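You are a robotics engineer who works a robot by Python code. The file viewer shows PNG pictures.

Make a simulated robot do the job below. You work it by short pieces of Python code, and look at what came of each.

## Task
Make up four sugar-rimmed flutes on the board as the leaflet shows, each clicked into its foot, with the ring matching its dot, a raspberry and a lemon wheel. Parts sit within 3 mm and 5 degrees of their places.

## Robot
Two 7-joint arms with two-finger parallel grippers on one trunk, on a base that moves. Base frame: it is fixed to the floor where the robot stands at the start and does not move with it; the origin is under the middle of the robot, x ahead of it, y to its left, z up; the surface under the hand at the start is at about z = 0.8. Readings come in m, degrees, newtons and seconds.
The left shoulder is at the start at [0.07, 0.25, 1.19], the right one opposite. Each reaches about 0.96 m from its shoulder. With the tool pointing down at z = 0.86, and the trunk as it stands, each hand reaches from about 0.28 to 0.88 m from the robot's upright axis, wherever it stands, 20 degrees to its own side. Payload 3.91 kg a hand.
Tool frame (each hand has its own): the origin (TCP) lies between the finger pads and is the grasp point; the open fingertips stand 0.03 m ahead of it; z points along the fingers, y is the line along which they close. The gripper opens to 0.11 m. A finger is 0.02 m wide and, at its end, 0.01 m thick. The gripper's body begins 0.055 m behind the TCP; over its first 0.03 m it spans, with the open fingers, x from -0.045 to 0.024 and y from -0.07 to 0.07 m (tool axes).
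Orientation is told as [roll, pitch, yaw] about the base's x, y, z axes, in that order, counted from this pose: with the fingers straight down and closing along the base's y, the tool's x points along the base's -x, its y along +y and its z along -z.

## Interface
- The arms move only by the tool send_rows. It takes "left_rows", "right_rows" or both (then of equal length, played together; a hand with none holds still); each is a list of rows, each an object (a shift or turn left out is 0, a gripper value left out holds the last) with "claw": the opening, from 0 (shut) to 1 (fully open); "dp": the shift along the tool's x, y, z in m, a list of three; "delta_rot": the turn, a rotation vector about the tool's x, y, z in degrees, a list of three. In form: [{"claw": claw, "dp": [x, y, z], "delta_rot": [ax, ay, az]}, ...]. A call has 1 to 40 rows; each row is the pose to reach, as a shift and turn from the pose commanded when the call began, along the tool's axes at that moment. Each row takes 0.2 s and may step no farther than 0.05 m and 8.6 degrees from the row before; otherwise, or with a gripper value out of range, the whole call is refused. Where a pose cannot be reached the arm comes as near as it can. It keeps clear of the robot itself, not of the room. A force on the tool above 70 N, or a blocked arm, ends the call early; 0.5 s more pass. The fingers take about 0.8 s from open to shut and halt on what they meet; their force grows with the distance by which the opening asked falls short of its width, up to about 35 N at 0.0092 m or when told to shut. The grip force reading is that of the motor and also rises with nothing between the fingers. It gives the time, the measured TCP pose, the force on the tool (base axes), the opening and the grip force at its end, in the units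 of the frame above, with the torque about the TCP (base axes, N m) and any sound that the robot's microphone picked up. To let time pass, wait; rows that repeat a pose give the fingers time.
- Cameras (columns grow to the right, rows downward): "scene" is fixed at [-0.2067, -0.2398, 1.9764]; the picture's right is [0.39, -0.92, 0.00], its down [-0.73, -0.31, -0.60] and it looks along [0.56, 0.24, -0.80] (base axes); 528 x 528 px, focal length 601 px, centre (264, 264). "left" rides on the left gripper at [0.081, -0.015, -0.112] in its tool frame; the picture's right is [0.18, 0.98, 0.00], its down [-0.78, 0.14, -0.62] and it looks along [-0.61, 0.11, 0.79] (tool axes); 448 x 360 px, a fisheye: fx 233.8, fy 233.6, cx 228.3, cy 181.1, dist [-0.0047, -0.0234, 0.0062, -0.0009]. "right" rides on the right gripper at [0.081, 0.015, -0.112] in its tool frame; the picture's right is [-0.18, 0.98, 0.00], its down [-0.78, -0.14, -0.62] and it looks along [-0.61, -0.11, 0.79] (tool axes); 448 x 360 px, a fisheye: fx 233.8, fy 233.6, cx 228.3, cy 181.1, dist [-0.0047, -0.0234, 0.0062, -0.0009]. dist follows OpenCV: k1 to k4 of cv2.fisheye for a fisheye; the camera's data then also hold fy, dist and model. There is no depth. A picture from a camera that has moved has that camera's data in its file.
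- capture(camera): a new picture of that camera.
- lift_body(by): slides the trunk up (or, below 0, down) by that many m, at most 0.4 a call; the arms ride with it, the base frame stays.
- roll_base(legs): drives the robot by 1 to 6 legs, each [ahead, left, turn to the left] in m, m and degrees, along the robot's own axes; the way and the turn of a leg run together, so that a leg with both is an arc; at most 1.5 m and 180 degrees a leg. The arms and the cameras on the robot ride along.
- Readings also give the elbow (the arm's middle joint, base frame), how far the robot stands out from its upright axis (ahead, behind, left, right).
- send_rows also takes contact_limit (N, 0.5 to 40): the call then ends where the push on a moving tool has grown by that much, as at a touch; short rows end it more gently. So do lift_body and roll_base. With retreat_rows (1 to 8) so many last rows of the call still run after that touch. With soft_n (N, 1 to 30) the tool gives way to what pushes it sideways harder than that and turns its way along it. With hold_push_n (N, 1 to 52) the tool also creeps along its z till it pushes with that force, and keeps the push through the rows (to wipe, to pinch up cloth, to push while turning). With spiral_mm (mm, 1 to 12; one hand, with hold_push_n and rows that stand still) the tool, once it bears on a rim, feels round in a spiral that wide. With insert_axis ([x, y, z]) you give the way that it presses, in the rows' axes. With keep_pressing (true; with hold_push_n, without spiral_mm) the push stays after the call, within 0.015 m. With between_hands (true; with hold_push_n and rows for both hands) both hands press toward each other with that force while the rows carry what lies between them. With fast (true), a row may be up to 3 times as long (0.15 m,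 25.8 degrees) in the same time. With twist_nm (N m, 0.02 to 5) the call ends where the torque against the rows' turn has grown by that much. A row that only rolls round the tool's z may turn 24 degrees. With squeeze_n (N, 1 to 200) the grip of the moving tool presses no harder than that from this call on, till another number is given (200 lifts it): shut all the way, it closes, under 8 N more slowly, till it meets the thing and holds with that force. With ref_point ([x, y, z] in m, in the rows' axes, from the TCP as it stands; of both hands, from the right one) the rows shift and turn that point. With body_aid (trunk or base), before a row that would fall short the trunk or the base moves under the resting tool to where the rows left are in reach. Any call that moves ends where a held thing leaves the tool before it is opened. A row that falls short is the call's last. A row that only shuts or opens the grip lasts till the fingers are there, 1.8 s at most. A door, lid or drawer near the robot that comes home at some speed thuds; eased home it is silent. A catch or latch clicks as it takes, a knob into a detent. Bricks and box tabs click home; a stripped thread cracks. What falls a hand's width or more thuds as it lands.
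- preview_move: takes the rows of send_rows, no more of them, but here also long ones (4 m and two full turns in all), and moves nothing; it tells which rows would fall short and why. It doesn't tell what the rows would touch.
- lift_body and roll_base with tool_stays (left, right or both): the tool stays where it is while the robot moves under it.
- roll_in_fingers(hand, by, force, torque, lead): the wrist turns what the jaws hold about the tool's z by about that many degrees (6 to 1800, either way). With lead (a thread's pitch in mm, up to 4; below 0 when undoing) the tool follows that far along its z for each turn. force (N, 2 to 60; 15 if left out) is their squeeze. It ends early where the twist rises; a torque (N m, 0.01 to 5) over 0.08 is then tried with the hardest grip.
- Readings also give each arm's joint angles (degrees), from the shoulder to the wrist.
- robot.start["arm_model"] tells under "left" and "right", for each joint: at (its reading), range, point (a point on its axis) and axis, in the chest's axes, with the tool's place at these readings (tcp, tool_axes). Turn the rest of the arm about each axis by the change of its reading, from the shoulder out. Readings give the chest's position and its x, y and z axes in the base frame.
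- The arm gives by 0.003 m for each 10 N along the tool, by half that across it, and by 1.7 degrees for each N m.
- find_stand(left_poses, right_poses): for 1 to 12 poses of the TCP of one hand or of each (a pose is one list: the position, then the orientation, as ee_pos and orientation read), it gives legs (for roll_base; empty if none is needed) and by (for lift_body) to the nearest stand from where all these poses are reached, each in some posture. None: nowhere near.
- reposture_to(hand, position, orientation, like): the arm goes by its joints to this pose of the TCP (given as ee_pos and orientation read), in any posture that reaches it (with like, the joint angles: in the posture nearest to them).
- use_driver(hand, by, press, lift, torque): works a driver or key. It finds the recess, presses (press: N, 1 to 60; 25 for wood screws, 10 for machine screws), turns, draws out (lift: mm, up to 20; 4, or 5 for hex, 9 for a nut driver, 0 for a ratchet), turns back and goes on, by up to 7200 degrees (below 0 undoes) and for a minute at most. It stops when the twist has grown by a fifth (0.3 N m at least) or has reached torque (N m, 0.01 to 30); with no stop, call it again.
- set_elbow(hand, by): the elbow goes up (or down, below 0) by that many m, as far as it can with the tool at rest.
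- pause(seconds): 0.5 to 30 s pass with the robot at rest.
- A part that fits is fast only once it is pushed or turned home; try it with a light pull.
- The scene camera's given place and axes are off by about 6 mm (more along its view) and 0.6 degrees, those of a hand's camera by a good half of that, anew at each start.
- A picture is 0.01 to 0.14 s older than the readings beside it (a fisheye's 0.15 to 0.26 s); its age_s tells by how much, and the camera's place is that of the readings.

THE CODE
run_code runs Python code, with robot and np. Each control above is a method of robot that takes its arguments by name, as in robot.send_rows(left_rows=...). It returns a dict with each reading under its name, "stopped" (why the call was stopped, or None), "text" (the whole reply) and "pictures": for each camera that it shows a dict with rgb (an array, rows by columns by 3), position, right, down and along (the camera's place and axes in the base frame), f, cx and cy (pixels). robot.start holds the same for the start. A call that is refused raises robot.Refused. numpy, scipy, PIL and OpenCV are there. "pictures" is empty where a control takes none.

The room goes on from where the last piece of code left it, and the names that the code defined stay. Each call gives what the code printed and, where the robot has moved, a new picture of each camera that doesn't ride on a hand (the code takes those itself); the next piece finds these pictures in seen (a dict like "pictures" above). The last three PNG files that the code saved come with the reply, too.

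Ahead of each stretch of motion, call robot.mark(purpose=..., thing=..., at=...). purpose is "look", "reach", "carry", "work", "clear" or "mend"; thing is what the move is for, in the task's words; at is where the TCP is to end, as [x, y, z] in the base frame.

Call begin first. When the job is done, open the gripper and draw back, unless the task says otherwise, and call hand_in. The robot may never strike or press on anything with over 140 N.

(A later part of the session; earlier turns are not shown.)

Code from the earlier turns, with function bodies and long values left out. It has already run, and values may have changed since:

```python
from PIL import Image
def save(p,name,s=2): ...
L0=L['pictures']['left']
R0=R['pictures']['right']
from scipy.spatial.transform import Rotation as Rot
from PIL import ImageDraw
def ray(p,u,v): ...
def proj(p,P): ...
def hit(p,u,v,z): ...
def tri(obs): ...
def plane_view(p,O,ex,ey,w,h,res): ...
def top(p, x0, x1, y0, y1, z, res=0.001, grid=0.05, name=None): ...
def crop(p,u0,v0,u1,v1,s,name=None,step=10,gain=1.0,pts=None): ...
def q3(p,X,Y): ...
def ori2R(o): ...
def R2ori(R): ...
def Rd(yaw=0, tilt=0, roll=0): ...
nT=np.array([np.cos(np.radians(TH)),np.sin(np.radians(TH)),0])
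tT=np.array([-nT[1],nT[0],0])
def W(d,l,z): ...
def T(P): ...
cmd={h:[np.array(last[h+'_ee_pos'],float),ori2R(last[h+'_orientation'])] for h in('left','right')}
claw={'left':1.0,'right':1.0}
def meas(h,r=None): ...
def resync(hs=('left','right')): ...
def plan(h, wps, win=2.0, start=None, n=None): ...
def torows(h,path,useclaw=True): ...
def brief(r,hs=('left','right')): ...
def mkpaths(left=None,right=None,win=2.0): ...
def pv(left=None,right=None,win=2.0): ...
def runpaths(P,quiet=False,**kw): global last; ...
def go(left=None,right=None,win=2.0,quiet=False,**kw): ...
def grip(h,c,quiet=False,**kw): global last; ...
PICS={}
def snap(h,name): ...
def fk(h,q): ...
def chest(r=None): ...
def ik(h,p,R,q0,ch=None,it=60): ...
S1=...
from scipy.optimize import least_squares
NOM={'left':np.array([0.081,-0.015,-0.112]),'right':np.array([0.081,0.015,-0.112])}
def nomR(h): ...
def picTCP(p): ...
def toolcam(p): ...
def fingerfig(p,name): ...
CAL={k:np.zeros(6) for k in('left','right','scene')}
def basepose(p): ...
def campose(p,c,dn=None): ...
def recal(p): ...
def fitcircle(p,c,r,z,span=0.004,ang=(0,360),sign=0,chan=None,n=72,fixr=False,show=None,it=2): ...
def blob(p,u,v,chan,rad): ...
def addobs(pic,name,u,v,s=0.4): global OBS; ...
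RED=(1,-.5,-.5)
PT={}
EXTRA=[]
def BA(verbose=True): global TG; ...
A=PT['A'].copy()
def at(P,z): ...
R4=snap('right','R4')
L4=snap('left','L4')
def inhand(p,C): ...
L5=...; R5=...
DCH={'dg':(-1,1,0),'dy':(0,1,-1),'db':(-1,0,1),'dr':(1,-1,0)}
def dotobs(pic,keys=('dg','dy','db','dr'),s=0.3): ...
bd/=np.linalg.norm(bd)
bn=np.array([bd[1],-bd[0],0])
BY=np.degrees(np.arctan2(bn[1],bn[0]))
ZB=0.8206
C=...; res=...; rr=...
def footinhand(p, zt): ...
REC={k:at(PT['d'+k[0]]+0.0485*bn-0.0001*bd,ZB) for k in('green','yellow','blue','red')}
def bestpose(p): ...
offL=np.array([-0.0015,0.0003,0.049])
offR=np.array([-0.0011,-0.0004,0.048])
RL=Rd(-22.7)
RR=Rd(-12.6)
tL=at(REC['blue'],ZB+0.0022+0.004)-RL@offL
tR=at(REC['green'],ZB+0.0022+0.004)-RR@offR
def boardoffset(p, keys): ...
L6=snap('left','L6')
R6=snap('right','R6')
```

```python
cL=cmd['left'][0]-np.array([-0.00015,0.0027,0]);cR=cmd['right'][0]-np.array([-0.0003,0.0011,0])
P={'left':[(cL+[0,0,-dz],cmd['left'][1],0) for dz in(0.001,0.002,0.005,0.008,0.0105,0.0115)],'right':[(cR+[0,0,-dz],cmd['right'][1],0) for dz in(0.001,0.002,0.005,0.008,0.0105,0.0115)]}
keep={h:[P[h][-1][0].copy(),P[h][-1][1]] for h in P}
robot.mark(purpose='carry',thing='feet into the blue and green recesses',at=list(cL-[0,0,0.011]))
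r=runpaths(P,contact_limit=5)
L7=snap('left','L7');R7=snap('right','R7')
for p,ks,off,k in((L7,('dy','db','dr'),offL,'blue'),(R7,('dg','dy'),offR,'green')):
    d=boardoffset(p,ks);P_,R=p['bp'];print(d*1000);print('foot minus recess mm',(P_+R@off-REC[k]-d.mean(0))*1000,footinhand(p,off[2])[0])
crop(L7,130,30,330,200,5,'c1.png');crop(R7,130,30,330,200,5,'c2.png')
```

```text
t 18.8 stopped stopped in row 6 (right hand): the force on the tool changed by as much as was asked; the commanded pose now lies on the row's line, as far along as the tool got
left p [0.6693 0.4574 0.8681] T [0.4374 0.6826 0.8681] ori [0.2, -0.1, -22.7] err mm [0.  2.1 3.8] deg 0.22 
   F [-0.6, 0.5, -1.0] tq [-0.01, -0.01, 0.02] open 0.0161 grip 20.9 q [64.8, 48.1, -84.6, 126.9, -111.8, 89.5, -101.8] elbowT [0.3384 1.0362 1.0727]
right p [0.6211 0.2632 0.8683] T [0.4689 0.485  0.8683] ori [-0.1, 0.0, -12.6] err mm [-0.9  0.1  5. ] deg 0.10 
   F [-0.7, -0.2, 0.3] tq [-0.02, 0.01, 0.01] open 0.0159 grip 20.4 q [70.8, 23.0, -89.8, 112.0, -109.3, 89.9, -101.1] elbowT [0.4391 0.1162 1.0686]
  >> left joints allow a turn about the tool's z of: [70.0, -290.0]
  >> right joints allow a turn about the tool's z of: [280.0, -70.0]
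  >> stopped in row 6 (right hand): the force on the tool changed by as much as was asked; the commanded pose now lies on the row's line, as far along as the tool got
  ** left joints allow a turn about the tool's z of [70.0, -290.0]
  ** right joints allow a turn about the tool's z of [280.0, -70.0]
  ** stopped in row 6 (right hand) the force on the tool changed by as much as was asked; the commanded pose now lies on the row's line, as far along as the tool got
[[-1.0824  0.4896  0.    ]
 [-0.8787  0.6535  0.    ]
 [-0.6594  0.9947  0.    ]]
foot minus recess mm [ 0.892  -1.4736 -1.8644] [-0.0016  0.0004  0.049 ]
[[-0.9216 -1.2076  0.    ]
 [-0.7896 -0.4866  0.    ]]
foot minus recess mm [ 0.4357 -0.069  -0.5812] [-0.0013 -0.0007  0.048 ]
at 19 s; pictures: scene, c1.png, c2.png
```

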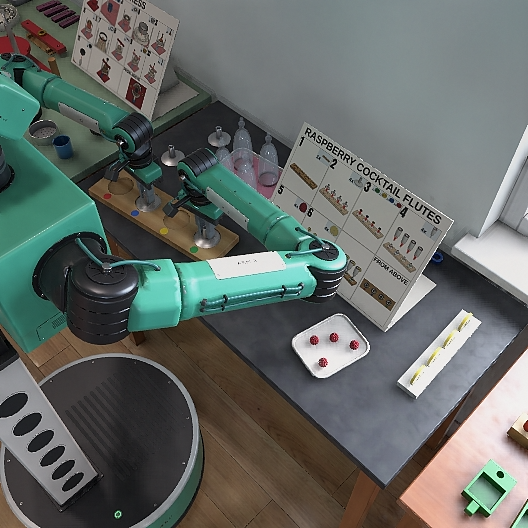

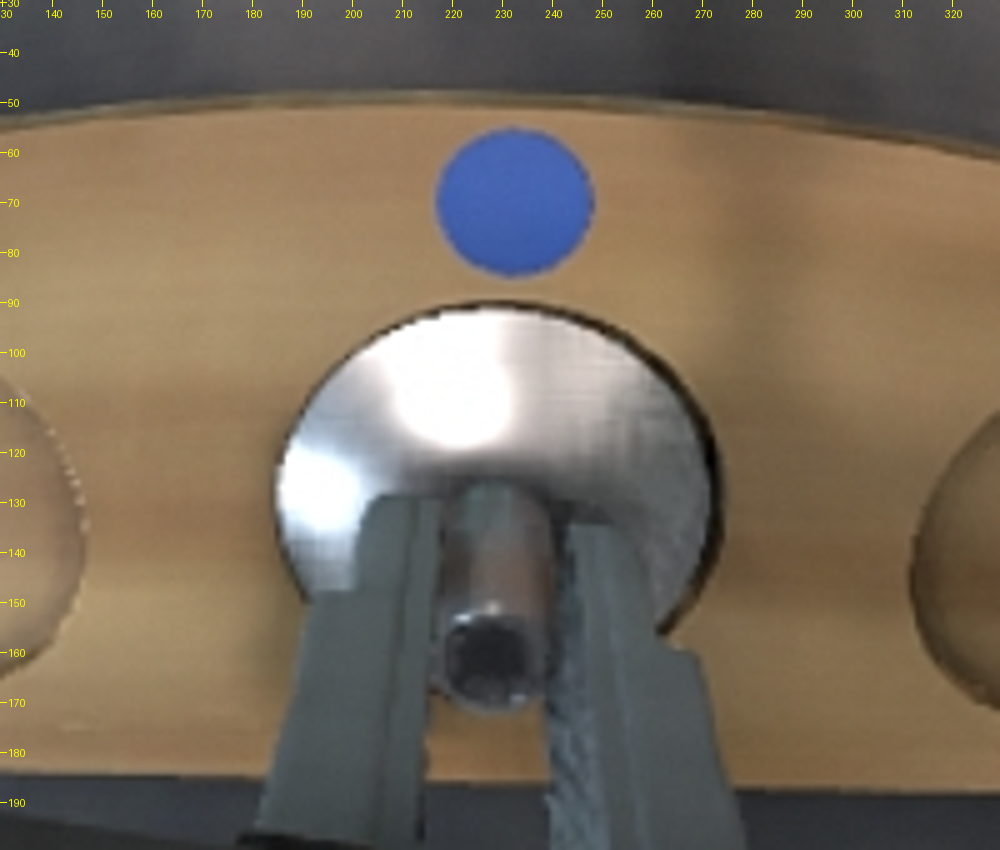

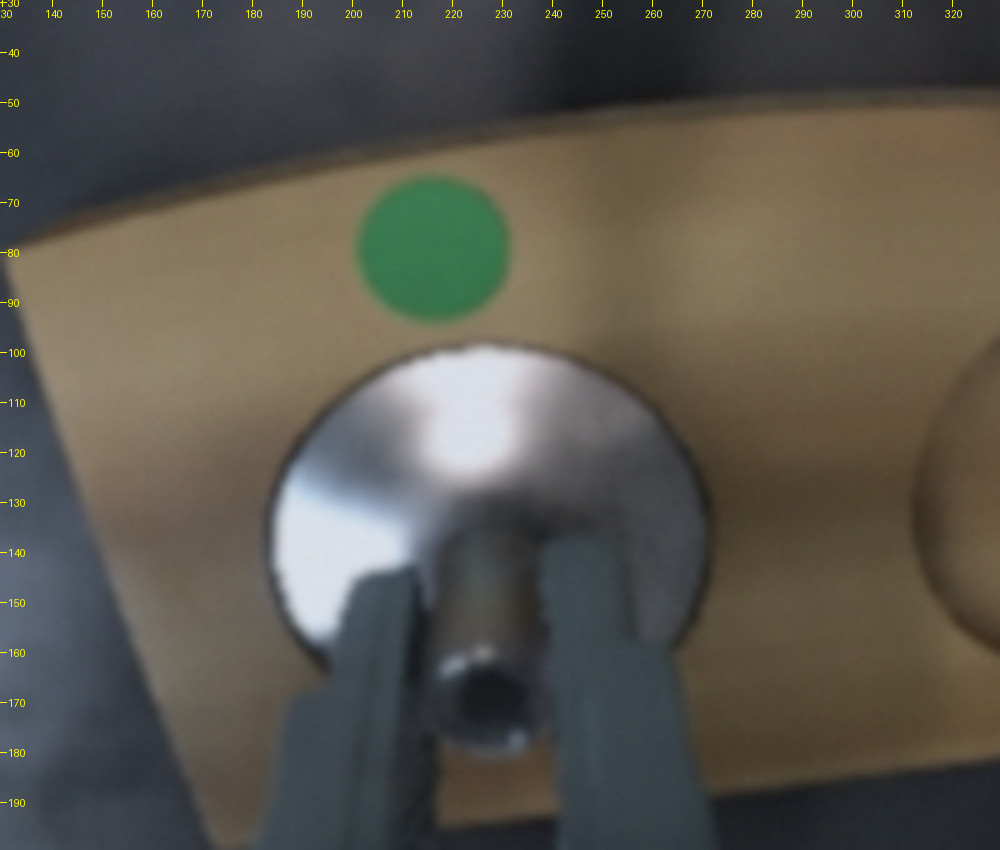

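```python
robot.mark(purpose='clear',thing='feet',at=list(cmd['left'][0]+[0,0,0.05]))
last=robot.send_rows(left_rows=[{'claw':0.034/0.11}],right_rows=[{'claw':0.034/0.11}]);claw.update(left=0.034/0.11,right=0.034/0.11)
Y=PT['yring'].copy()
lw=[dict(p=cmd['left'][0]+[0,0,0.06],v=0.035),dict(p=W(0.56,0.76,1.0),R=Rd(-45,12)),dict(p=W(0.70,0.745,1.02),R=Rd(-66,25),c=0.036),dict(t=0.5)]
rw=[dict(p=cmd['right'][0]+[0,0,0.05],v=0.035),dict(p=at(Y,0.90)+W(0.01,0,0),R=Rd(-13),c=0.05),dict(t=1)]
r=pv(left=lw,right=rw)
if 'short' not in r['text']:
    robot.mark(purpose='reach',thing='far foot (left), yellow ring (right)',at=list(W(0.70,0.745,1.02)))
    go(left=lw,right=rw)
    L8=snap('left','L8');R8=snap('right','R8');save(L8,'L8.png',3);save(R8,'R8.png',2)
```

```text
rows 12 left hand would fall short: row 10, 11, 12 (row 10: joint 7 at its end (1 is at the shoulder); short by 0.005 m and 1.0 degrees; another posture of the arm reaches the last pose; with body_aid the robot looks for a place from which the rows are in reach)
at 19 s; pictures: scene
```

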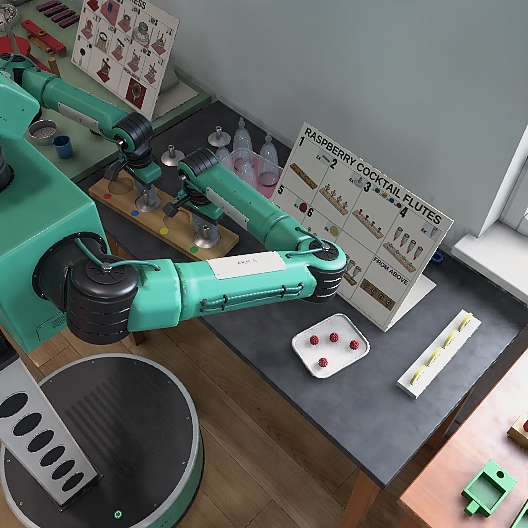

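```python
def Rlean(yaw,lean,toward):
    # tool down with heading yaw; fingers lean by 'lean' toward world heading 'toward'
    ax=np.array([np.sin(np.radians(toward)),-np.cos(np.radians(toward)),0])
    return Rot.from_rotvec(ax*np.radians(lean)).as_matrix()@Rd(yaw)
def vcam(h,P,R):
    q=dict(L0);c=CAL[h];Rc=R@Rot.from_rotvec(c[3:]).as_matrix()@nomR(h);q['position']=P+R@(NOM[h]+c[:3]);q['right'],q['down'],q['along']=Rc.T;return q
strip=[W(0.82,l,0.8) for l in(0.05,0.15,0.3,0.45,0.6)]+[at(PT['D'],0.8),at(PT['C'],0.8)]
for yaw,lean,tow,P in[(-40,28,-95,W(0.70,0.745,1.02)),(-45,28,-85,W(0.71,0.73,1.02))]:
    R=Rlean(yaw,lean,tow);q=vcam('left',P,R);print(T(q['position']),np.round(proj(q,strip)).tolist())
    lw=[dict(p=cmd['left'][0]+[0,0,0.06],v=0.035),dict(p=W(0.56,0.76,1.0),R=Rlean((yaw-23)/2,lean/2,tow)),dict(p=P,R=R,c=0.036),dict(t=0.5)]
    r=pv(left=lw,right=rw)
```

```text
[0.6062 0.8006 1.1038] [[74.0, 110.0], [88.0, 109.0], [116.0, 110.0], [157.0, 112.0], [218.0, 118.0], [308.0, 91.0], [332.0, -11.0]]
rows 12 every row is in reach
[0.6104 0.7873 1.0955] [[72.0, 114.0], [86.0, 112.0], [114.0, 109.0], [157.0, 105.0], [222.0, 104.0], [313.0, 67.0], [327.0, -39.0]]
rows 12 every row is in reach
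at 19 s; pictures: scene
```

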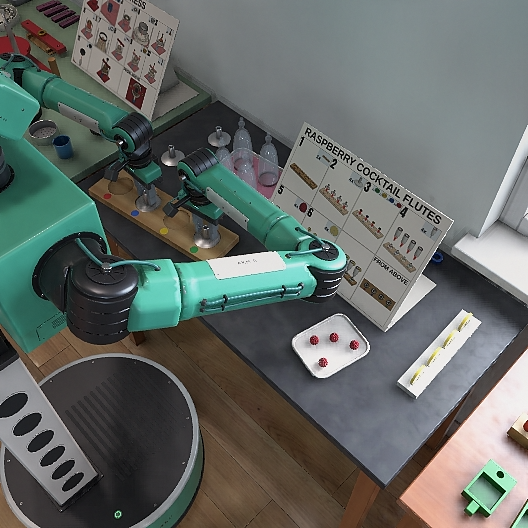

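```python
yaw,lean,tow,P=-40,20,-105,W(0.725,0.75,1.01)
R=Rlean(yaw,lean,tow);q=vcam('left',P,R);print(T(q['position']),np.round(proj(q,strip)).tolist())
lw=[dict(p=cmd['left'][0]+[0,0,0.06],v=0.035),dict(p=W(0.57,0.75,0.99),R=Rlean((yaw-23)/2,lean/2,tow)),dict(p=P,R=R,c=0.036),dict(t=1.0)]
r=pv(left=lw,right=rw)
if 'short' not in r['text']:
    robot.mark(purpose='reach',thing='far foot (left), yellow ring (right)',at=list(P))
    go(left=lw,right=rw)
    L8=snap('left','L8');R8=snap('right','R8');save(L8,'L8.png',3);save(R8,'R8.png',2)
```

```text
[0.6411 0.796  1.1088] [[49.0, 129.0], [62.0, 128.0], [90.0, 127.0], [131.0, 126.0], [194.0, 127.0], [285.0, 90.0], [305.0, -15.0]]
rows 12 every row is in reach
t 23.0 stopped None
left p [0.9607 0.4052 1.0087] T [0.726  0.7484 1.0087] ori [-18.2, -8.3, -38.4] err mm [ 0.3 -1.9 -1.3] deg 0.28 
   F [-0.3, -0.2, 0.6] tq [0.01, 0.01, -0.01] open 0.0353 grip 0.1 q [77.1, 39.8, -68.0, 76.2, -88.3, 87.1, -162.8] elbowT [0.3939 0.9939 1.1284]
right p [0.4935 0.1958 0.8979] T [0.3778 0.3731 0.8979] ori [0.3, -0.1, -13.1] err mm [ 0.7  0.9 -2.1] deg 0.33 
   F [-0.2, 0.0, -0.6] tq [0.0, 0.0, 0.0] open 0.0501 grip 0.0 q [70.2, 41.8, -89.4, 135.9, -109.6, 91.4, -96.0] elbowT [ 0.3791 -0.0001  1.0857]
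  >> left joints allow a turn about the tool's z of: [0.0, -330.0]
  >> right joints allow a turn about the tool's z of: [280.0, -80.0]
  ** left joints allow a turn about the tool's z of [0.0, -330.0]
  ** right joints allow a turn about the tool's z of [280.0, -80.0]
at 23 s; pictures: scene, L8.png, R8.png
```

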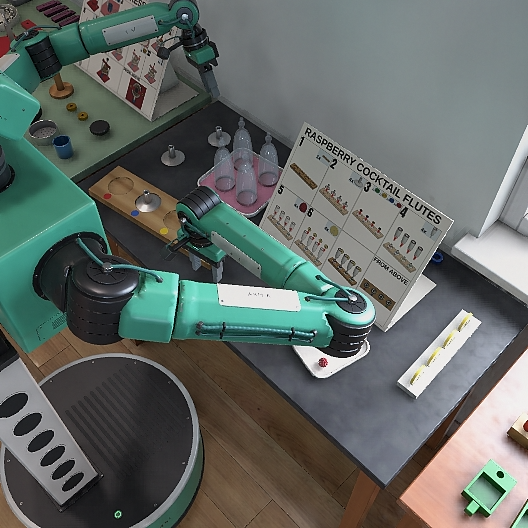

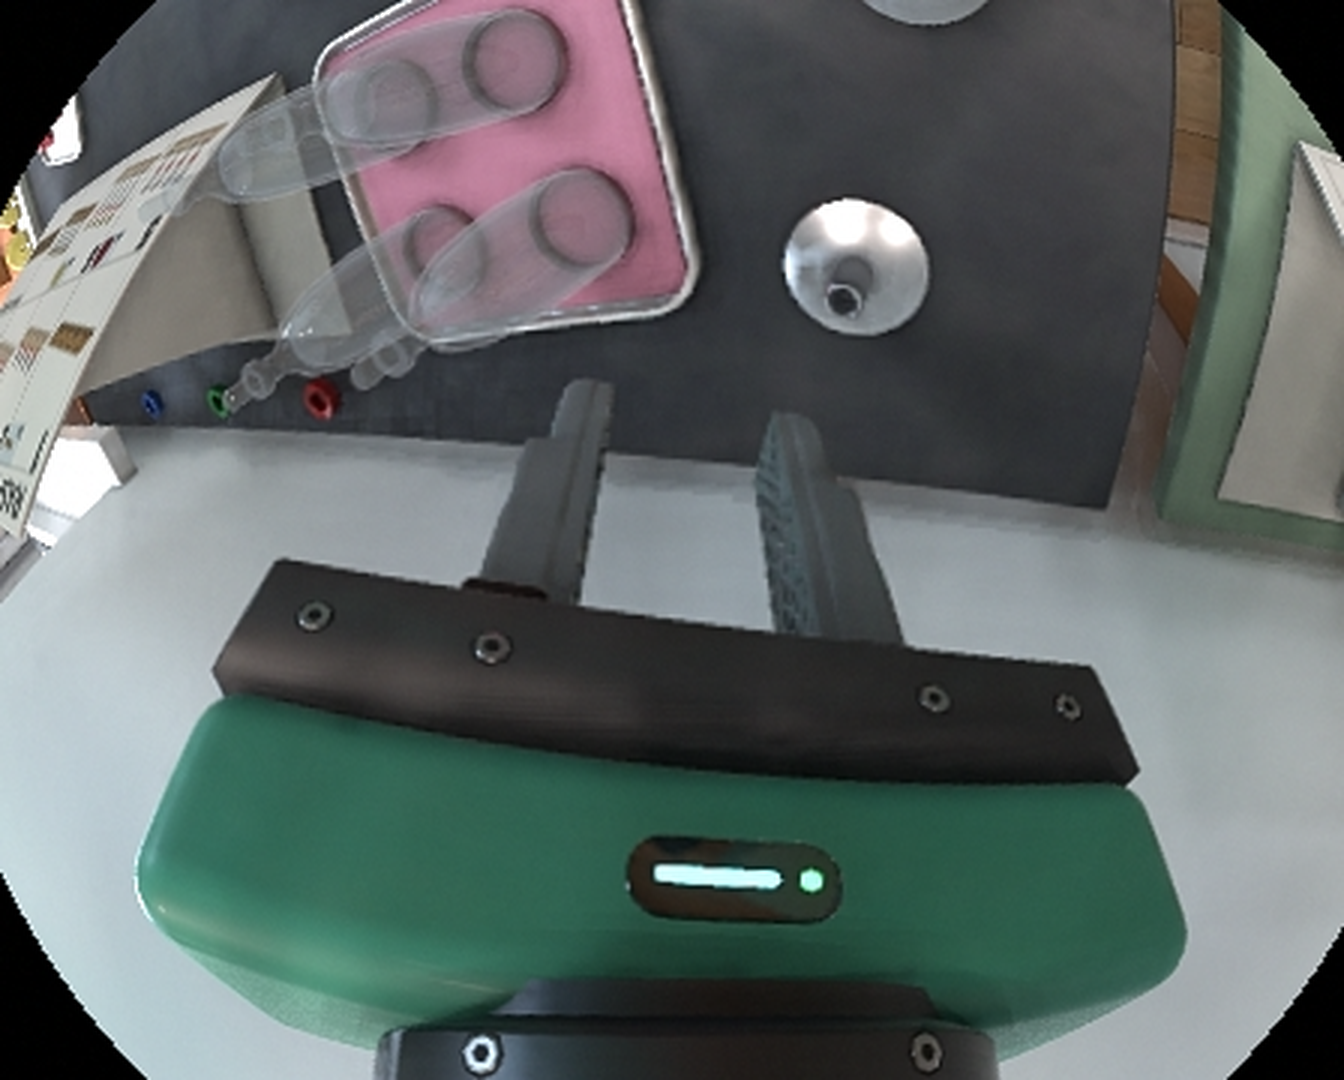

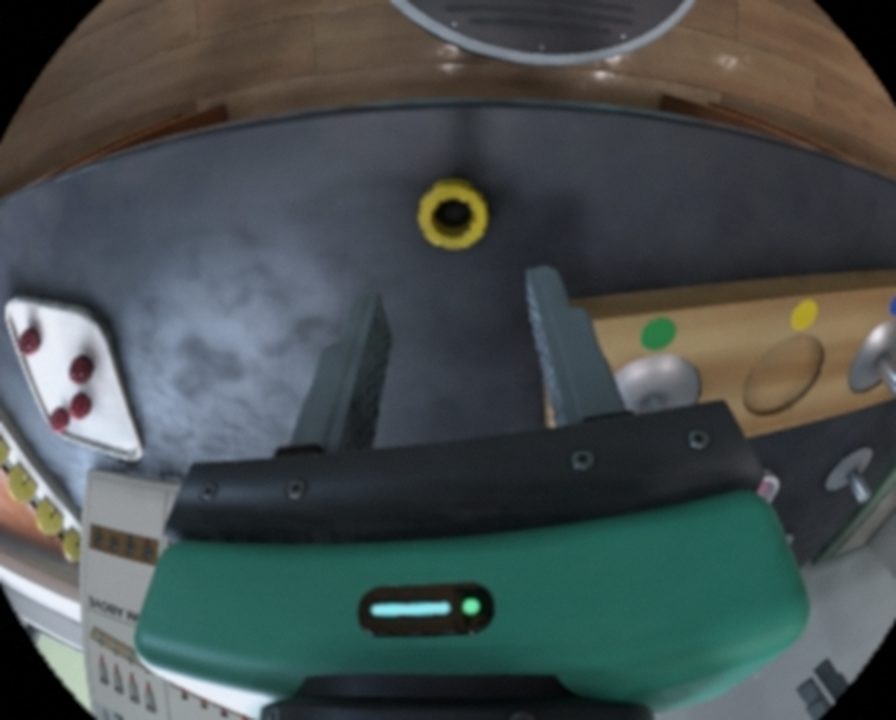

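```python
crop(L8,0,15,150,185,8,'c1.png',gain=1.3)
for k,(X,Y_) in{'red':(322,399),'green':(222,402),'blue':(152,403)}.items(): print(k,T(hit(L8,X/3-1/3,Y_/3-1/3,0.806)))
for k,(X,Y_) in{'edge':(200,428),'edge2':(500,445),'edge3':(900,485),'corner':(1107,507),'leafbase back':(352,335),'leafBL':(276,73)}.items(): print(k,T(hit(L8,X/3-1/3,Y_/3-1/3,0.80)))
C,rr,res=fitcircle(L8,PT['D'],0.0333,0.8017,0.005,sign=-1);print('D',C,T(C),rr,res)
def topT(p,d0,d1,l0,l1,z,res=0.001,grid=0.05,name=None,gain=1.0):
    im=plane_view(p,W(d1,l1,z),-tT,-nT,int((l1-l0)/res),int((d1-d0)/res),res)
    im=Image.fromarray(np.clip(im*gain,0,255).astype(np.uint8));d=ImageDraw.Draw(im)
    for x in np.arange(np.ceil(d0/grid)*grid,d1,grid):
        for y in np.arange(np.ceil(l0/grid)*grid,l1,grid):
            u=(l1-y)/res;v=(d1-x)/res;d.line([u-3,v,u+3,v],fill=(0,255,255));d.line([u,v-3,u,v+3],fill=(0,255,255))
        d.text((2,(d1-x)/res-5),'%.3f'%x,fill=(255,255,0))
    for y in np.arange(np.ceil(l0/grid)*grid,l1,grid): d.text(((l1-y)/res-14,2),'%.3f'%y,fill=(255,255,0))
    if name: im.save(name)
topT(L8,0.55,0.95,-0.05,0.95,0.805,0.00065,name='c2.png',gain=1.3)
crop(S1,395,200,528,340,8,'c3.png',gain=1.2)
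```

```text
red [0.8345 0.3717 0.806 ]
green [0.8375 0.2187 0.806 ]
blue [0.8372 0.0607 0.806 ]
edge [0.8724 0.136  0.8   ]
edge2 [0.8704 0.5267 0.8   ]
edge3 [0.8691 0.7801 0.8   ]
corner [0.8643 0.8958 0.8   ]
leafbase back [0.7856 0.4253 0.8   ]
leafBL [0.5928 0.4262 0.8   ]
D [0.9844 0.4018 0.8017] [0.7491 0.7545 0.8017] 0.03313643421761206 0.00014343894211894838
at 23 s; pictures: c1.png, c2.png, c3.png
```

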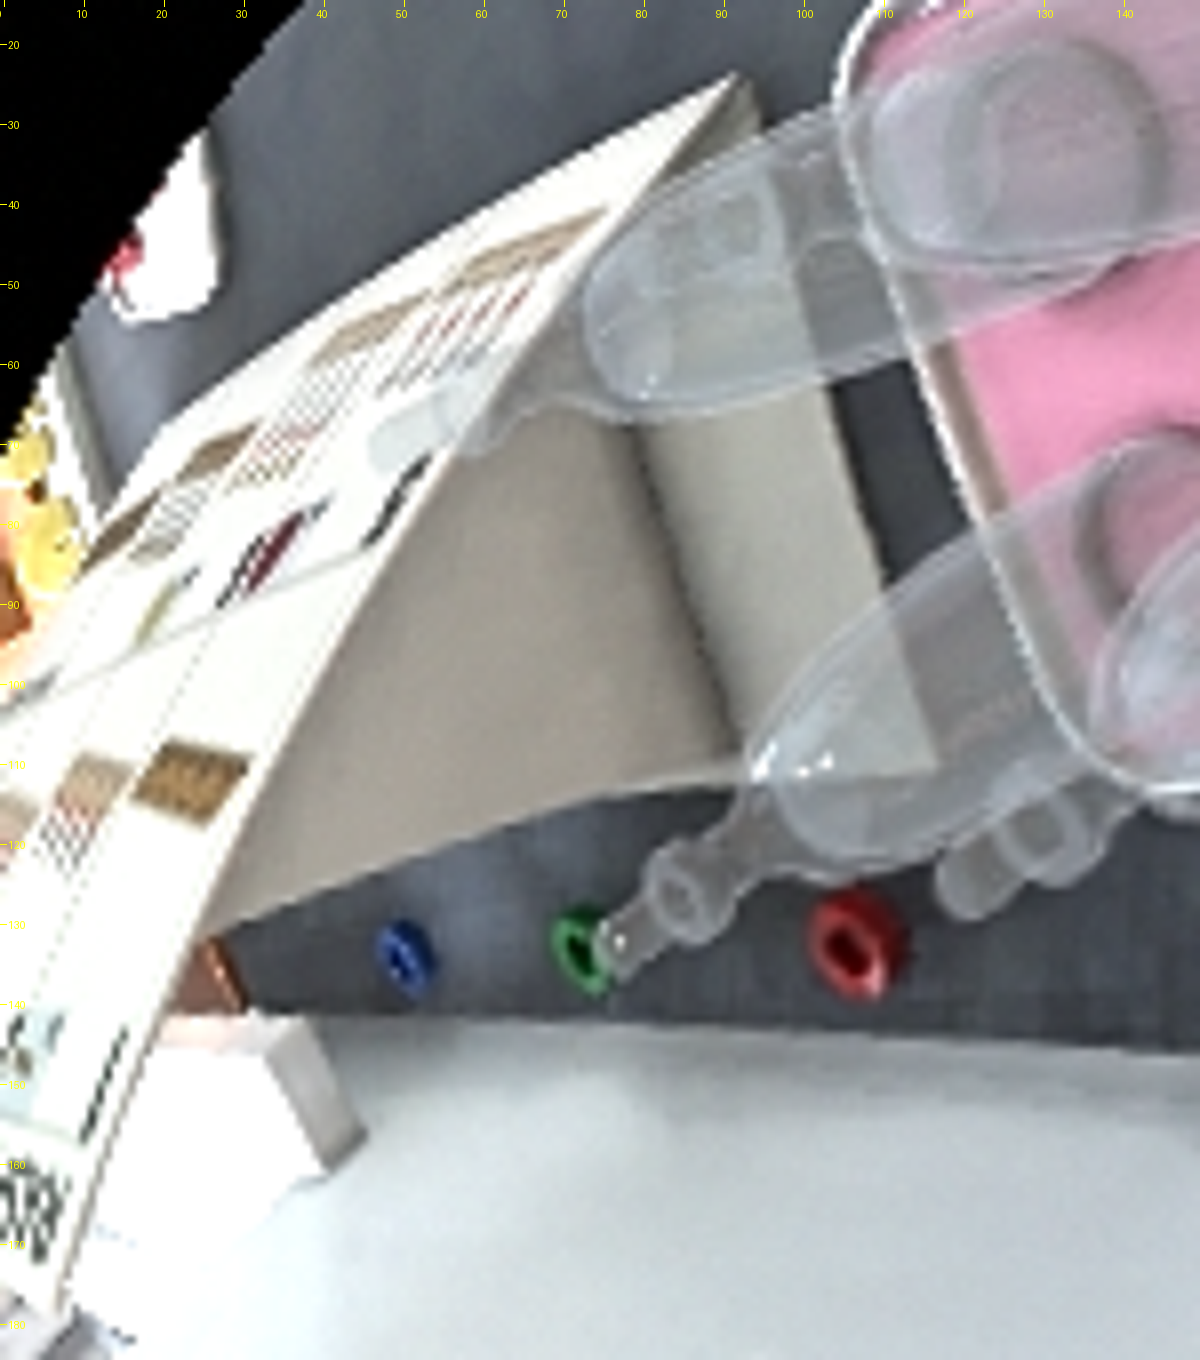

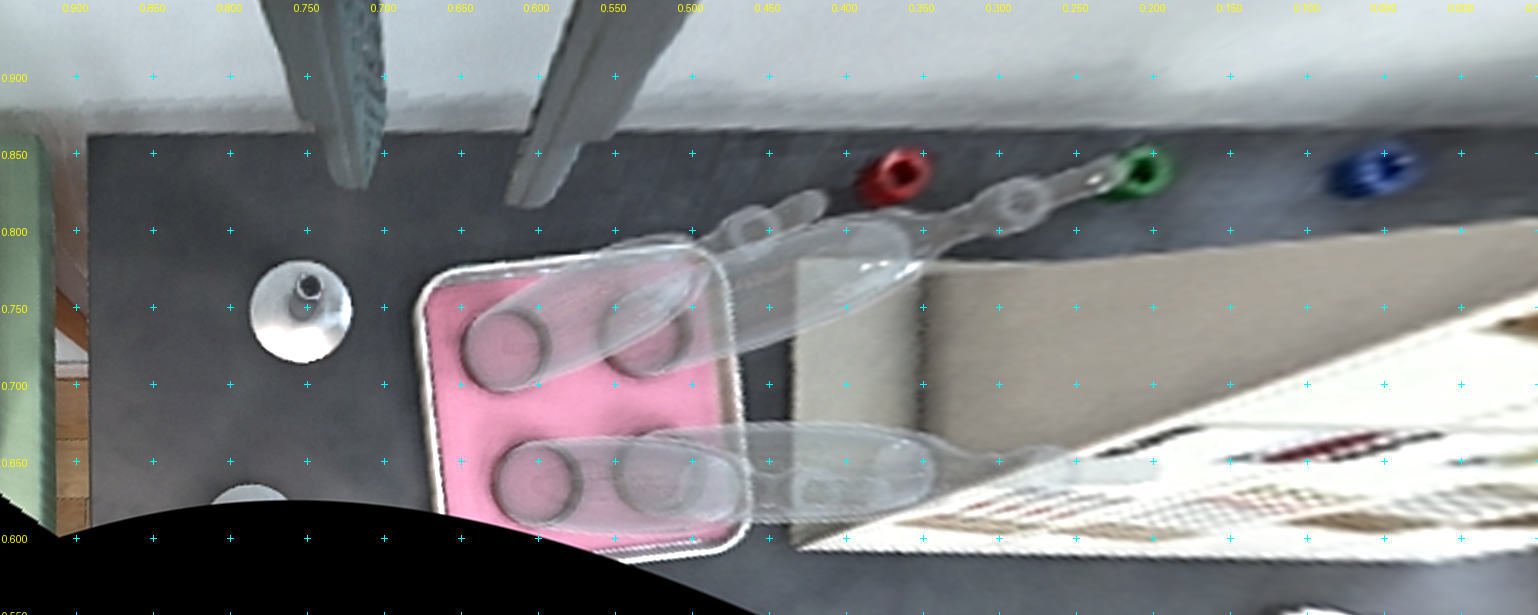

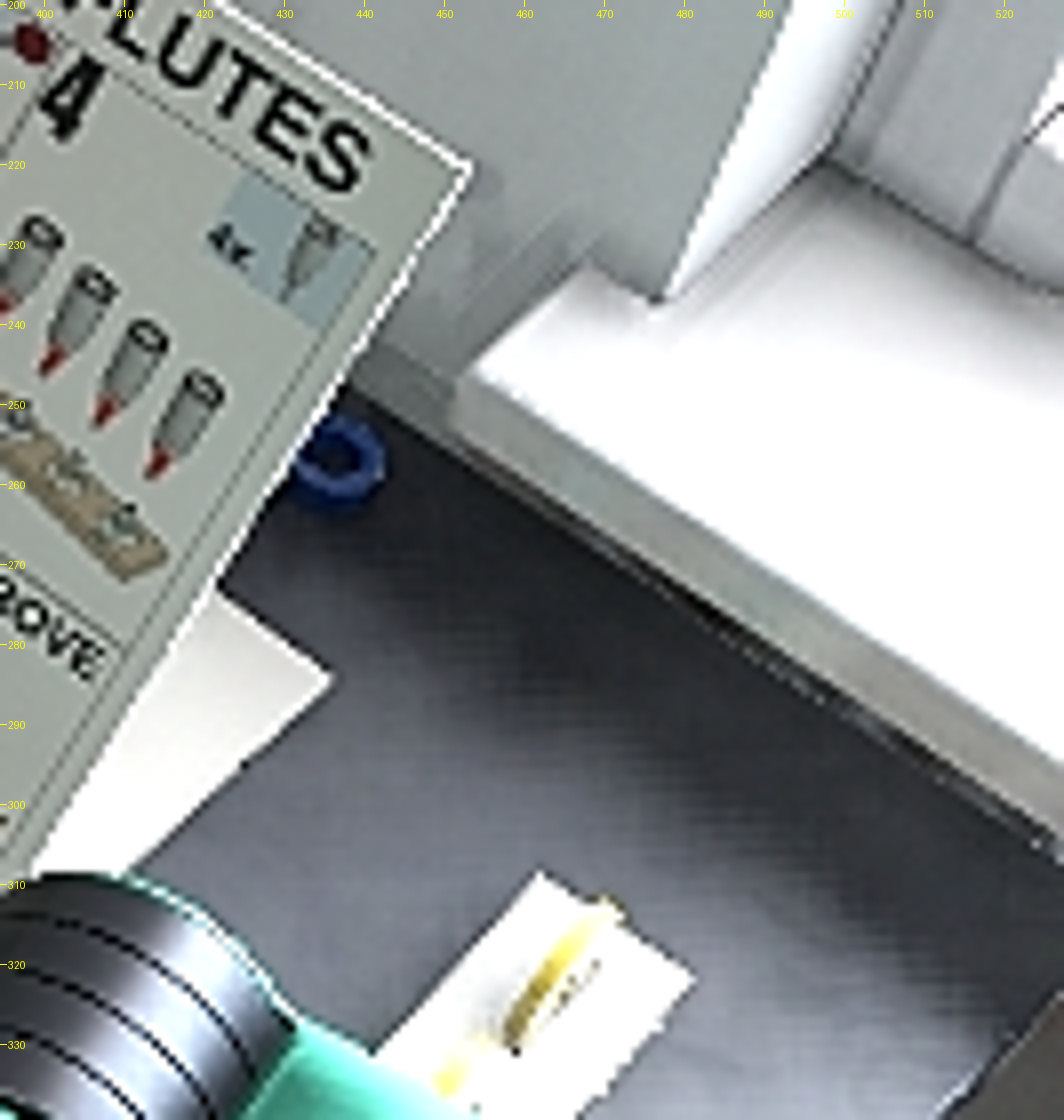

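```python
for k,o in {'sill front top':[(S1,453,245),(L8,40.5,162)],'sill wall top':[(S1,467,232),(L8,45.5,156)],'sill front bottom':[(S1,451,253),(L8,27,142)],
 'leafTL':[q3(S1,913,367),(L8,6.5,179),q3(R0,1280,720)],'leafTR':[(S1,453.3,220.3),q3(R0,640,655)],'blue':[(S1,436.5,256.5),(L8,49.3,134.2)]}.items():
    X,e=tri(o);print(k,T(X),e)
FL={}
for k,(X,Y_),sg in(('f1',(386,105),(246,197)),('f2',(515,62),(224,183)),('f3',(441,248),(268,178.5)),('f4',(583,220),(243,164))):
    C,rr,res=fitcircle(L8,hit(L8,X/3,Y_/3,0.808),0.027,0.808,0.004,sign=1);C2,r2,res2=fitcircle(S1,hit(S1,*sg,0.808),0.027,0.808,0.004,sign=1)
    X,e=tri([(L8,*proj(L8,C)),(S1,*proj(S1,C2))]);print(k,T(C),round(rr,4),T(C2),round(r2,4),T(X),e);FL[k]=X
for k,o in{'f3tip':[(S1,267.7,132.8),(L8,76.3,133.5)],'f4tip':[(S1,241,118),(L8,120.5,125)],'f3knob':[(S1,268,138.5),(L8,85.8,126)],'f4knob':[(S1,241,123),(L8,129.5,119)]}.items():
    X,e=tri(o);print(k,T(X),e)
C,rr,res=fitcircle(R8,PT['yring'],0.016,0.811,0.003,sign=-1,chan=(0,1,-1),show='c2.png');print('yring',C,rr,res)
X,e=tri([(R8,226.3,106.3),(R5,123.3,25.3),q3(L0,604,47),(L4,426,92)]);print(X,e)
crop(L4,395,60,448,125,14,'c1.png');crop(R8,195,75,260,140,12,'c3.png')
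```

```text
sill front top [0.8812 0.0359 0.8639] [array([ 4.9, -7.4]), array([ 0.5, -6.5])]
sill wall top [0.9038 0.0307 0.8559] [array([-2.7,  3.9]), array([-0.4,  3.4])]
sill front bottom [0.8164 0.0152 0.88  ] [array([-0. ,  0.1]), array([0. , 0.1])]
leafTL [0.7434 0.4281 1.0605] [array([ 0.1, -0.1]), array([ 0.2, -0.8]), array([0.1, 0.4])]
leafTR [0.73   0.0059 1.0715] [array([ 0.1, -0.2]), array([ 0. , -0.4])]
blue [0.8389 0.0539 0.8084] [array([-0.6,  0.7]), array([-0.1,  0.7])]
f1 [0.6425 0.5189 0.808 ] 0.0259 [0.6417 0.5239 0.808 ] 0.0286 [0.6415 0.5219 0.8105] [array([ 0.2, -0.7]), array([ 0.4, -0.2])]
f2 [0.6357 0.6032 0.808 ] 0.0297 [0.6351 0.6032 0.808 ] 0.0288 [0.6355 0.6032 0.8078] [array([ 0. , -0.1]), array([ 0.1, -0. ])]
f3 [0.732  0.5342 0.808 ] 0.0303 [0.7315 0.5341 0.808 ] 0.0287 [0.7319 0.5341 0.8078] [array([ 0. , -0.1]), array([ 0.1, -0. ])]
f4 [0.7214 0.6254 0.808 ] 0.0279 [0.7223 0.6224 0.808 ] 0.0295 [0.7227 0.6238 0.806 ] [array([-0.2,  0.5]), array([-0.2,  0.2])]
f3tip [0.7316 0.5361 0.9686] [array([0., 0.]), array([-0.,  0.])]
f4tip [0.7221 0.6248 0.9682] [array([-0.1,  0.1]), array([-0.1,  0.4])]
f3knob [0.732  0.5351 0.9504] [array([0., 0.]), array([-0., -0.])]
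f4knob [0.7224 0.6245 0.9533] [array([ 0.2, -0.2]), array([ 0.1, -0.8])]
yring [0.4817 0.1989 0.811 ] 0.01566330976848903 0.00029827213056728364
[0.4831 0.1994 0.8074] [array([0.8, 1.4]), array([-0.2, -1. ]), array([ 0. , -0.1]), array([-0.7, -0.3])]
at 23 s; pictures: c2.png, c1.png, c3.png
```

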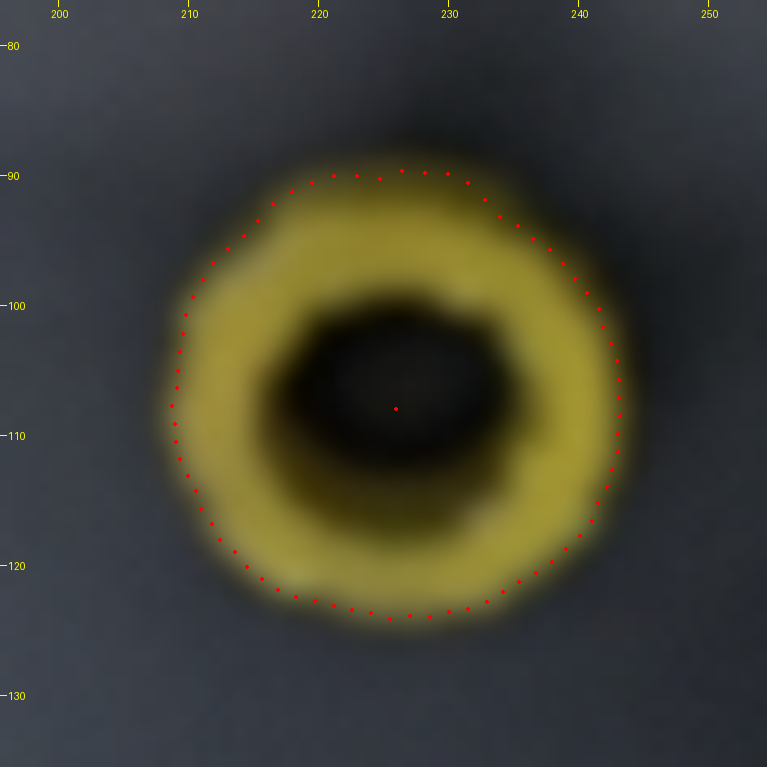

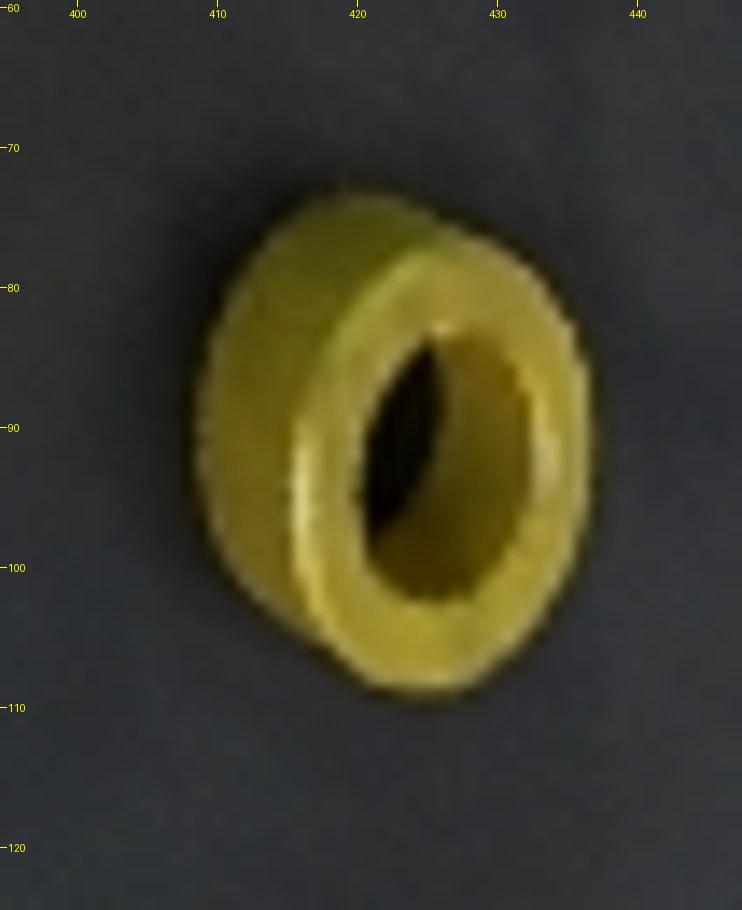

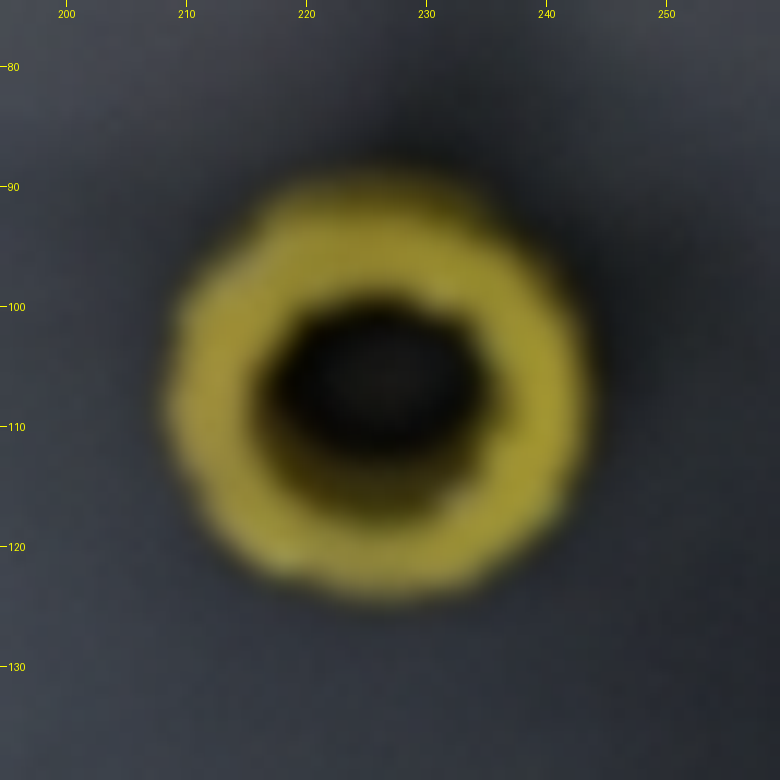

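```python
for k,o in {'sill front top':[(S1,453,245),(L8,32,141.5)],'sill wall top':[(S1,467,232),(L8,40.5,162)]}.items():
    X,e=tri(o);print(k,T(X),e)
Yr=hit(R8,225.8,108.6,0.8115);print(Yr,hit(L4,426.3,92.5,0.8115))
Yr=at(0.6*Yr+0.4*np.array([0.4831,0.1994,0]),0.8115)
D=at(np.array([0.9847,0.402,0]),0.8017)
cmd['left'][0]=L8['bp'][0].copy();cmd['right'][0]=R8['bp'][0].copy()
lw=[dict(p=at(D,0.91)+W(0,0.005,0),R=Rd(-20)),dict(p=at(D,0.88),v=0.03),dict(p=at(D,0.85),v=0.02),dict(t=0.6)]
rw=[dict(p=at(Yr,0.87),c=0.046,v=0.02),dict(p=at(Yr,0.8325),v=0.015),dict(t=0.6)]
r=pv(left=lw,right=rw)
if 'short' not in r['text']:
    robot.mark(purpose='reach',thing='far foot (left), yellow ring (right)',at=list(at(D,0.85)))
    go(left=lw,right=rw)
    L9=snap('left','L9');R9=snap('right','R9')
    crop(L9,150,60,310,220,5,'c1.png',pts=proj(L9,[at(D,0.8417),at(D,0.802)]));crop(R9,150,60,310,220,5,'c2.png',pts=proj(R9,[Yr]))
    C,rr,res=fitcircle(L9,D,0.0333,0.8017,0.005,sign=-1,ang=(160-70,160+70),fixr=True);print(C-D,inhand(L9,C))
```

```text
sill front top [0.8321 0.0262 0.873 ] [array([-2.8,  3.6]), array([-0.4,  3.3])]
sill wall top [0.9006 0.0273 0.8751] [array([-0.1,  0.2]), array([-0. ,  0.2])]
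[0.4821 0.1987 0.8115] [0.4822 0.1967 0.8115]
rows 9 every row is in reach
t 25.8 stopped None
left p [0.9847 0.4027 0.8528] T [0.7491 0.7554 0.8528] ori [0.0, 0.1, -20.0] err mm [0.  0.7 2.8] deg 0.10 
   F [-0.1, 0.3, 0.0] tq [-0.01, -0.01, 0.02] open 0.0353 grip 0.0 q [73.2, 29.8, -81.1, 62.9, -103.2, 83.7, -144.6] elbowT [0.4204 0.9353 1.0919]
right p [0.4827 0.1986 0.8329] T [0.3667 0.3714 0.8329] ori [0.3, 0.2, -13.1] err mm [ 0.2 -0.4  0.4] deg 0.37 
   F [0.4, -0.7, -0.2] tq [-0.02, -0.03, -0.01] open 0.0462 grip 0.2 q [63.6, 41.7, -94.9, 132.9, -119.7, 87.2, -96.9] elbowT [0.3674 0.0013 1.0493]
  >> left joints allow a turn about the tool's z of: [20.0, -320.0]
  >> right joints allow a turn about the tool's z of: [290.0, -80.0]
  ** left joints allow a turn about the tool's z of [20.0, -320.0]
  ** right joints allow a turn about the tool's z of [290.0, -80.0]
[0.0006 0.0015 0.    ] [-0.0009  0.0012  0.0509]
at 26 s; pictures: scene, c1.png, c2.png
```

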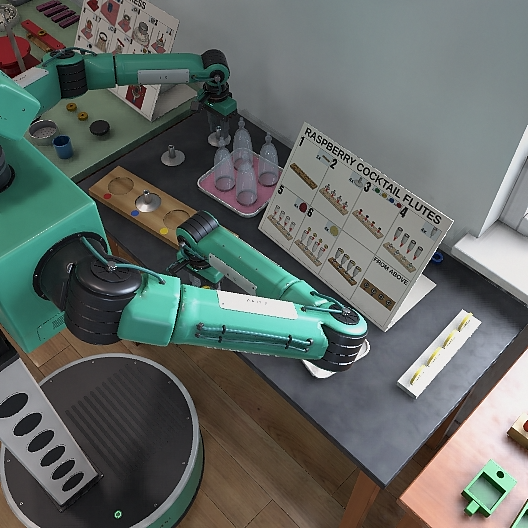

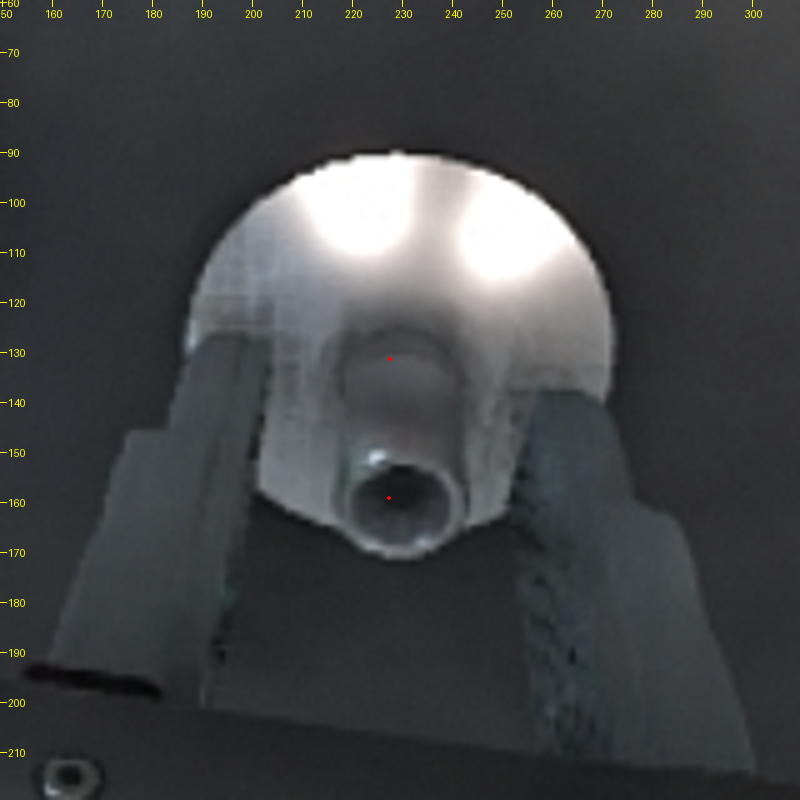

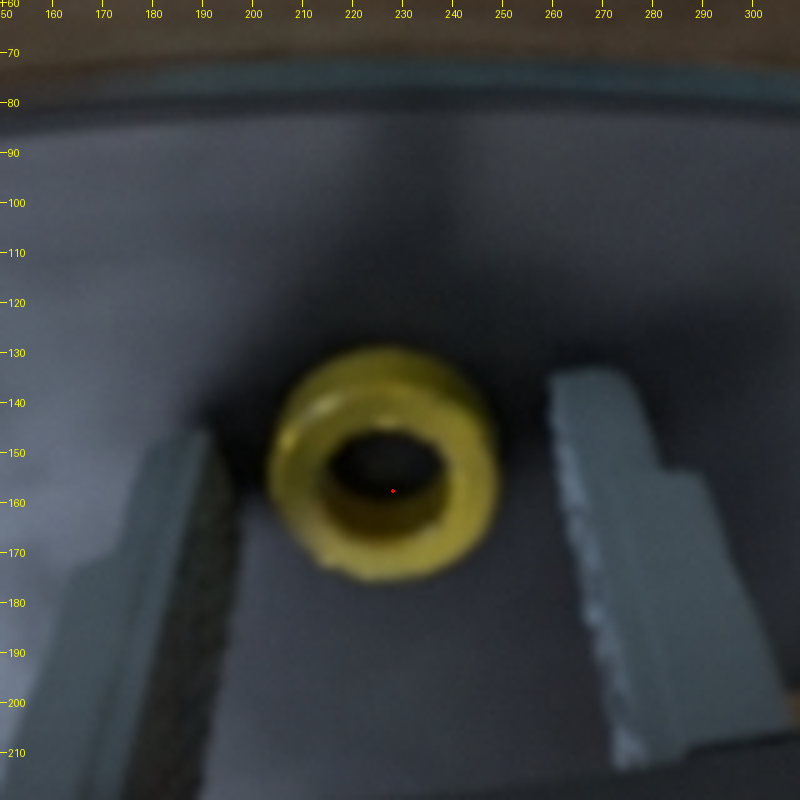

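```python
robot.mark(purpose='reach',thing='far foot (left), yellow ring (right)',at=list(at(D,0.85)))
last=robot.send_rows(left_rows=[{'claw':0}],right_rows=[{'claw':0}],squeeze_n=20);claw.update(left=0,right=0);brief(last)
L10=snap('left','L10');R10=snap('right','R10')
zt=L10['bp'][0][2]-0.8017;offL,res,r2=footinhand(L10,zt);print(offL,res,r2)
def localize(p,keys,verbose=True):
    p['dn']=np.zeros(6);recal(p);ob=[]
    for k in keys:
        C,rr,res=fitcircle(p,PT[k],0.0102,PT[k][2],0.004,sign=-1,chan=DCH[k],n=36)
        if abs(rr-0.0102)<0.0006 and res<0.0003: ob.append((k,proj(p,C)))
        else: print('skip',k,rr,res)
    def f(dn):
        q=dict(p);q['position'],Rc=campose(p,CAL[p['hand']],dn);q['right'],q['down'],q['along']=Rc.T
        return np.r_[np.concatenate([(proj(q,PT[k])-uv)/0.25 for k,uv in ob]),dn/np.r_[[0.0008]*3,[np.radians(0.12)]*3]]
    s=least_squares(f,np.zeros(6),x_scale=0.001);p['dn']=s.x;recal(p)
    if verbose: print('localize dn',np.round(s.x[:3]*1000,1),np.round(np.degrees(s.x[3:]),2),'res px',np.round(s.fun[:-6]*0.25,1))
    return bestpose(p)
for p,ks,off,k in((L6,('dy','db','dr'),np.array([-0.0015,0.0003,0.049]),'blue'),(L7,('dy','db','dr'),np.array([-0.0015,0.0003,0.049]),'blue'),(R7,('dg','dy'),offR,'green')):
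    P_,R=localize(p,ks);print((P_+R@off-REC[k])*1000)
if 0.013<last['left_opening']<0.019:
    cmd['left'][0]=L10['bp'][0].copy()
    RL=Rd(-20);tL=at(REC['yellow'],ZB+0.0022+0.004)-RL@offL
    lw=[dict(p=cmd['left'][0]+[0,0,0.06],v=0.035),dict(p=W(0.58,0.745,0.94)),dict(p=W(0.48,0.64,0.94)),dict(p=tL+[0,0,0.04],R=RL),dict(p=tL+[0,0,0.01],v=0.025),dict(p=tL,v=0.008),dict(t=1.0)]
    r=pv(left=lw)
    if 'short' not in r['text']:
        robot.mark(purpose='carry',thing='foot into the yellow recess',at=list(tL))
        go(left=lw,win=1.6)
        L11=snap('left','L11');P_,R=localize(L11,('dg','dy','db'));offL=footinhand(L11,zt)[0];e=P_+R@offL-REC['yellow'];print(offL,'err',e*1000)
        crop(L11,130,30,330,200,5,'c1.png')
```

```text
t 27.3 stopped None
left p [0.9846 0.4028 0.8526] T [0.7489 0.7555 0.8526] ori [0.0, 0.5, -19.9] err mm [-0.1  0.8  2.6] deg 0.51 
   F [-1.3, 0.8, 1.2] tq [0.01, -0.02, -0.01] open 0.0159 grip 21.3 q [73.2, 29.7, -81.1, 62.7, -103.0, 83.8, -144.7] elbowT [0.4229 0.9341 1.0912]
right p [0.4819 0.1985 0.834 ] T [0.366 0.371 0.834] ori [0.3, 0.3, -13.1] err mm [-0.6 -0.5  1.5] deg 0.44 
   F [0.1, -0.3, 1.7] tq [-0.05, -0.04, 0.02] open 0.0302 grip 19.9 q [63.7, 41.7, -94.8, 132.9, -119.5, 87.2, -97.0] elbowT [ 0.3659 -0.0012  1.0524]
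  >> left joints allow a turn about the tool's z of: [20.0, -320.0]
  >> right joints allow a turn about the tool's z of: [290.0, -80.0]
  ** left_mean force [-0.09, 0.12, 0.17]
  ** right_mean force [0.18, -0.15, 0.9]
  ** left joints allow a turn about the tool's z of [20.0, -320.0]
  ** right joints allow a turn about the tool's z of [290.0, -80.0]
[-0.0011  0.0003  0.0506] 0.00011889166047984734 0.03306024173006089
localize dn [ 0.4  0.5 -0.2] [-0.   -0.01  0.04] res px [ 0.   0.   0.   0.  -0.  -0.1]
[-0.1163  2.8391  5.8715]
localize dn [ 0.9 -0.6 -0.4] [-0.04 -0.02  0.06] res px [ 0.   0.1  0.   0.  -0.1 -0. ]
[ 0.9765 -1.3884 -2.2353]
localize dn [ 1.   1.  -0.8] [-0.01 -0.03 -0.03] res px [ 0.2  0.  -0.1  0. ]
[ 0.6109  0.0481 -1.3807]
rows 16 every row is in reach
t 30.6 stopped None
left p [0.6447 0.3604 0.8778] T [0.4526 0.5837 0.8778] ori [0.1, 0.2, -19.9] err mm [-0.8 -0.4  0.4] deg 0.24 
   F [-0.1, -0.2, -0.3] tq [0.0, 0.0, 0.02] open 0.0159 grip 20.4 q [67.6, 32.6, -85.6, 119.9, -110.2, 92.5, -91.1] elbowT [0.4047 0.9508 1.0615]
  >> left joints allow a turn about the tool's z of: [80.0, -270.0]
  ** left joints allow a turn about the tool's z of [80.0, -270.0]
localize dn [0.6 0.2 1.1] [-0.02  0.01  0.01] res px [-0.1  0.1  0.1 -0.   0.   0. ]
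[-0.0011  0.0003  0.0506] err [-0.2859  0.2552  7.1298]
at 31 s; pictures: scene, c1.png
```

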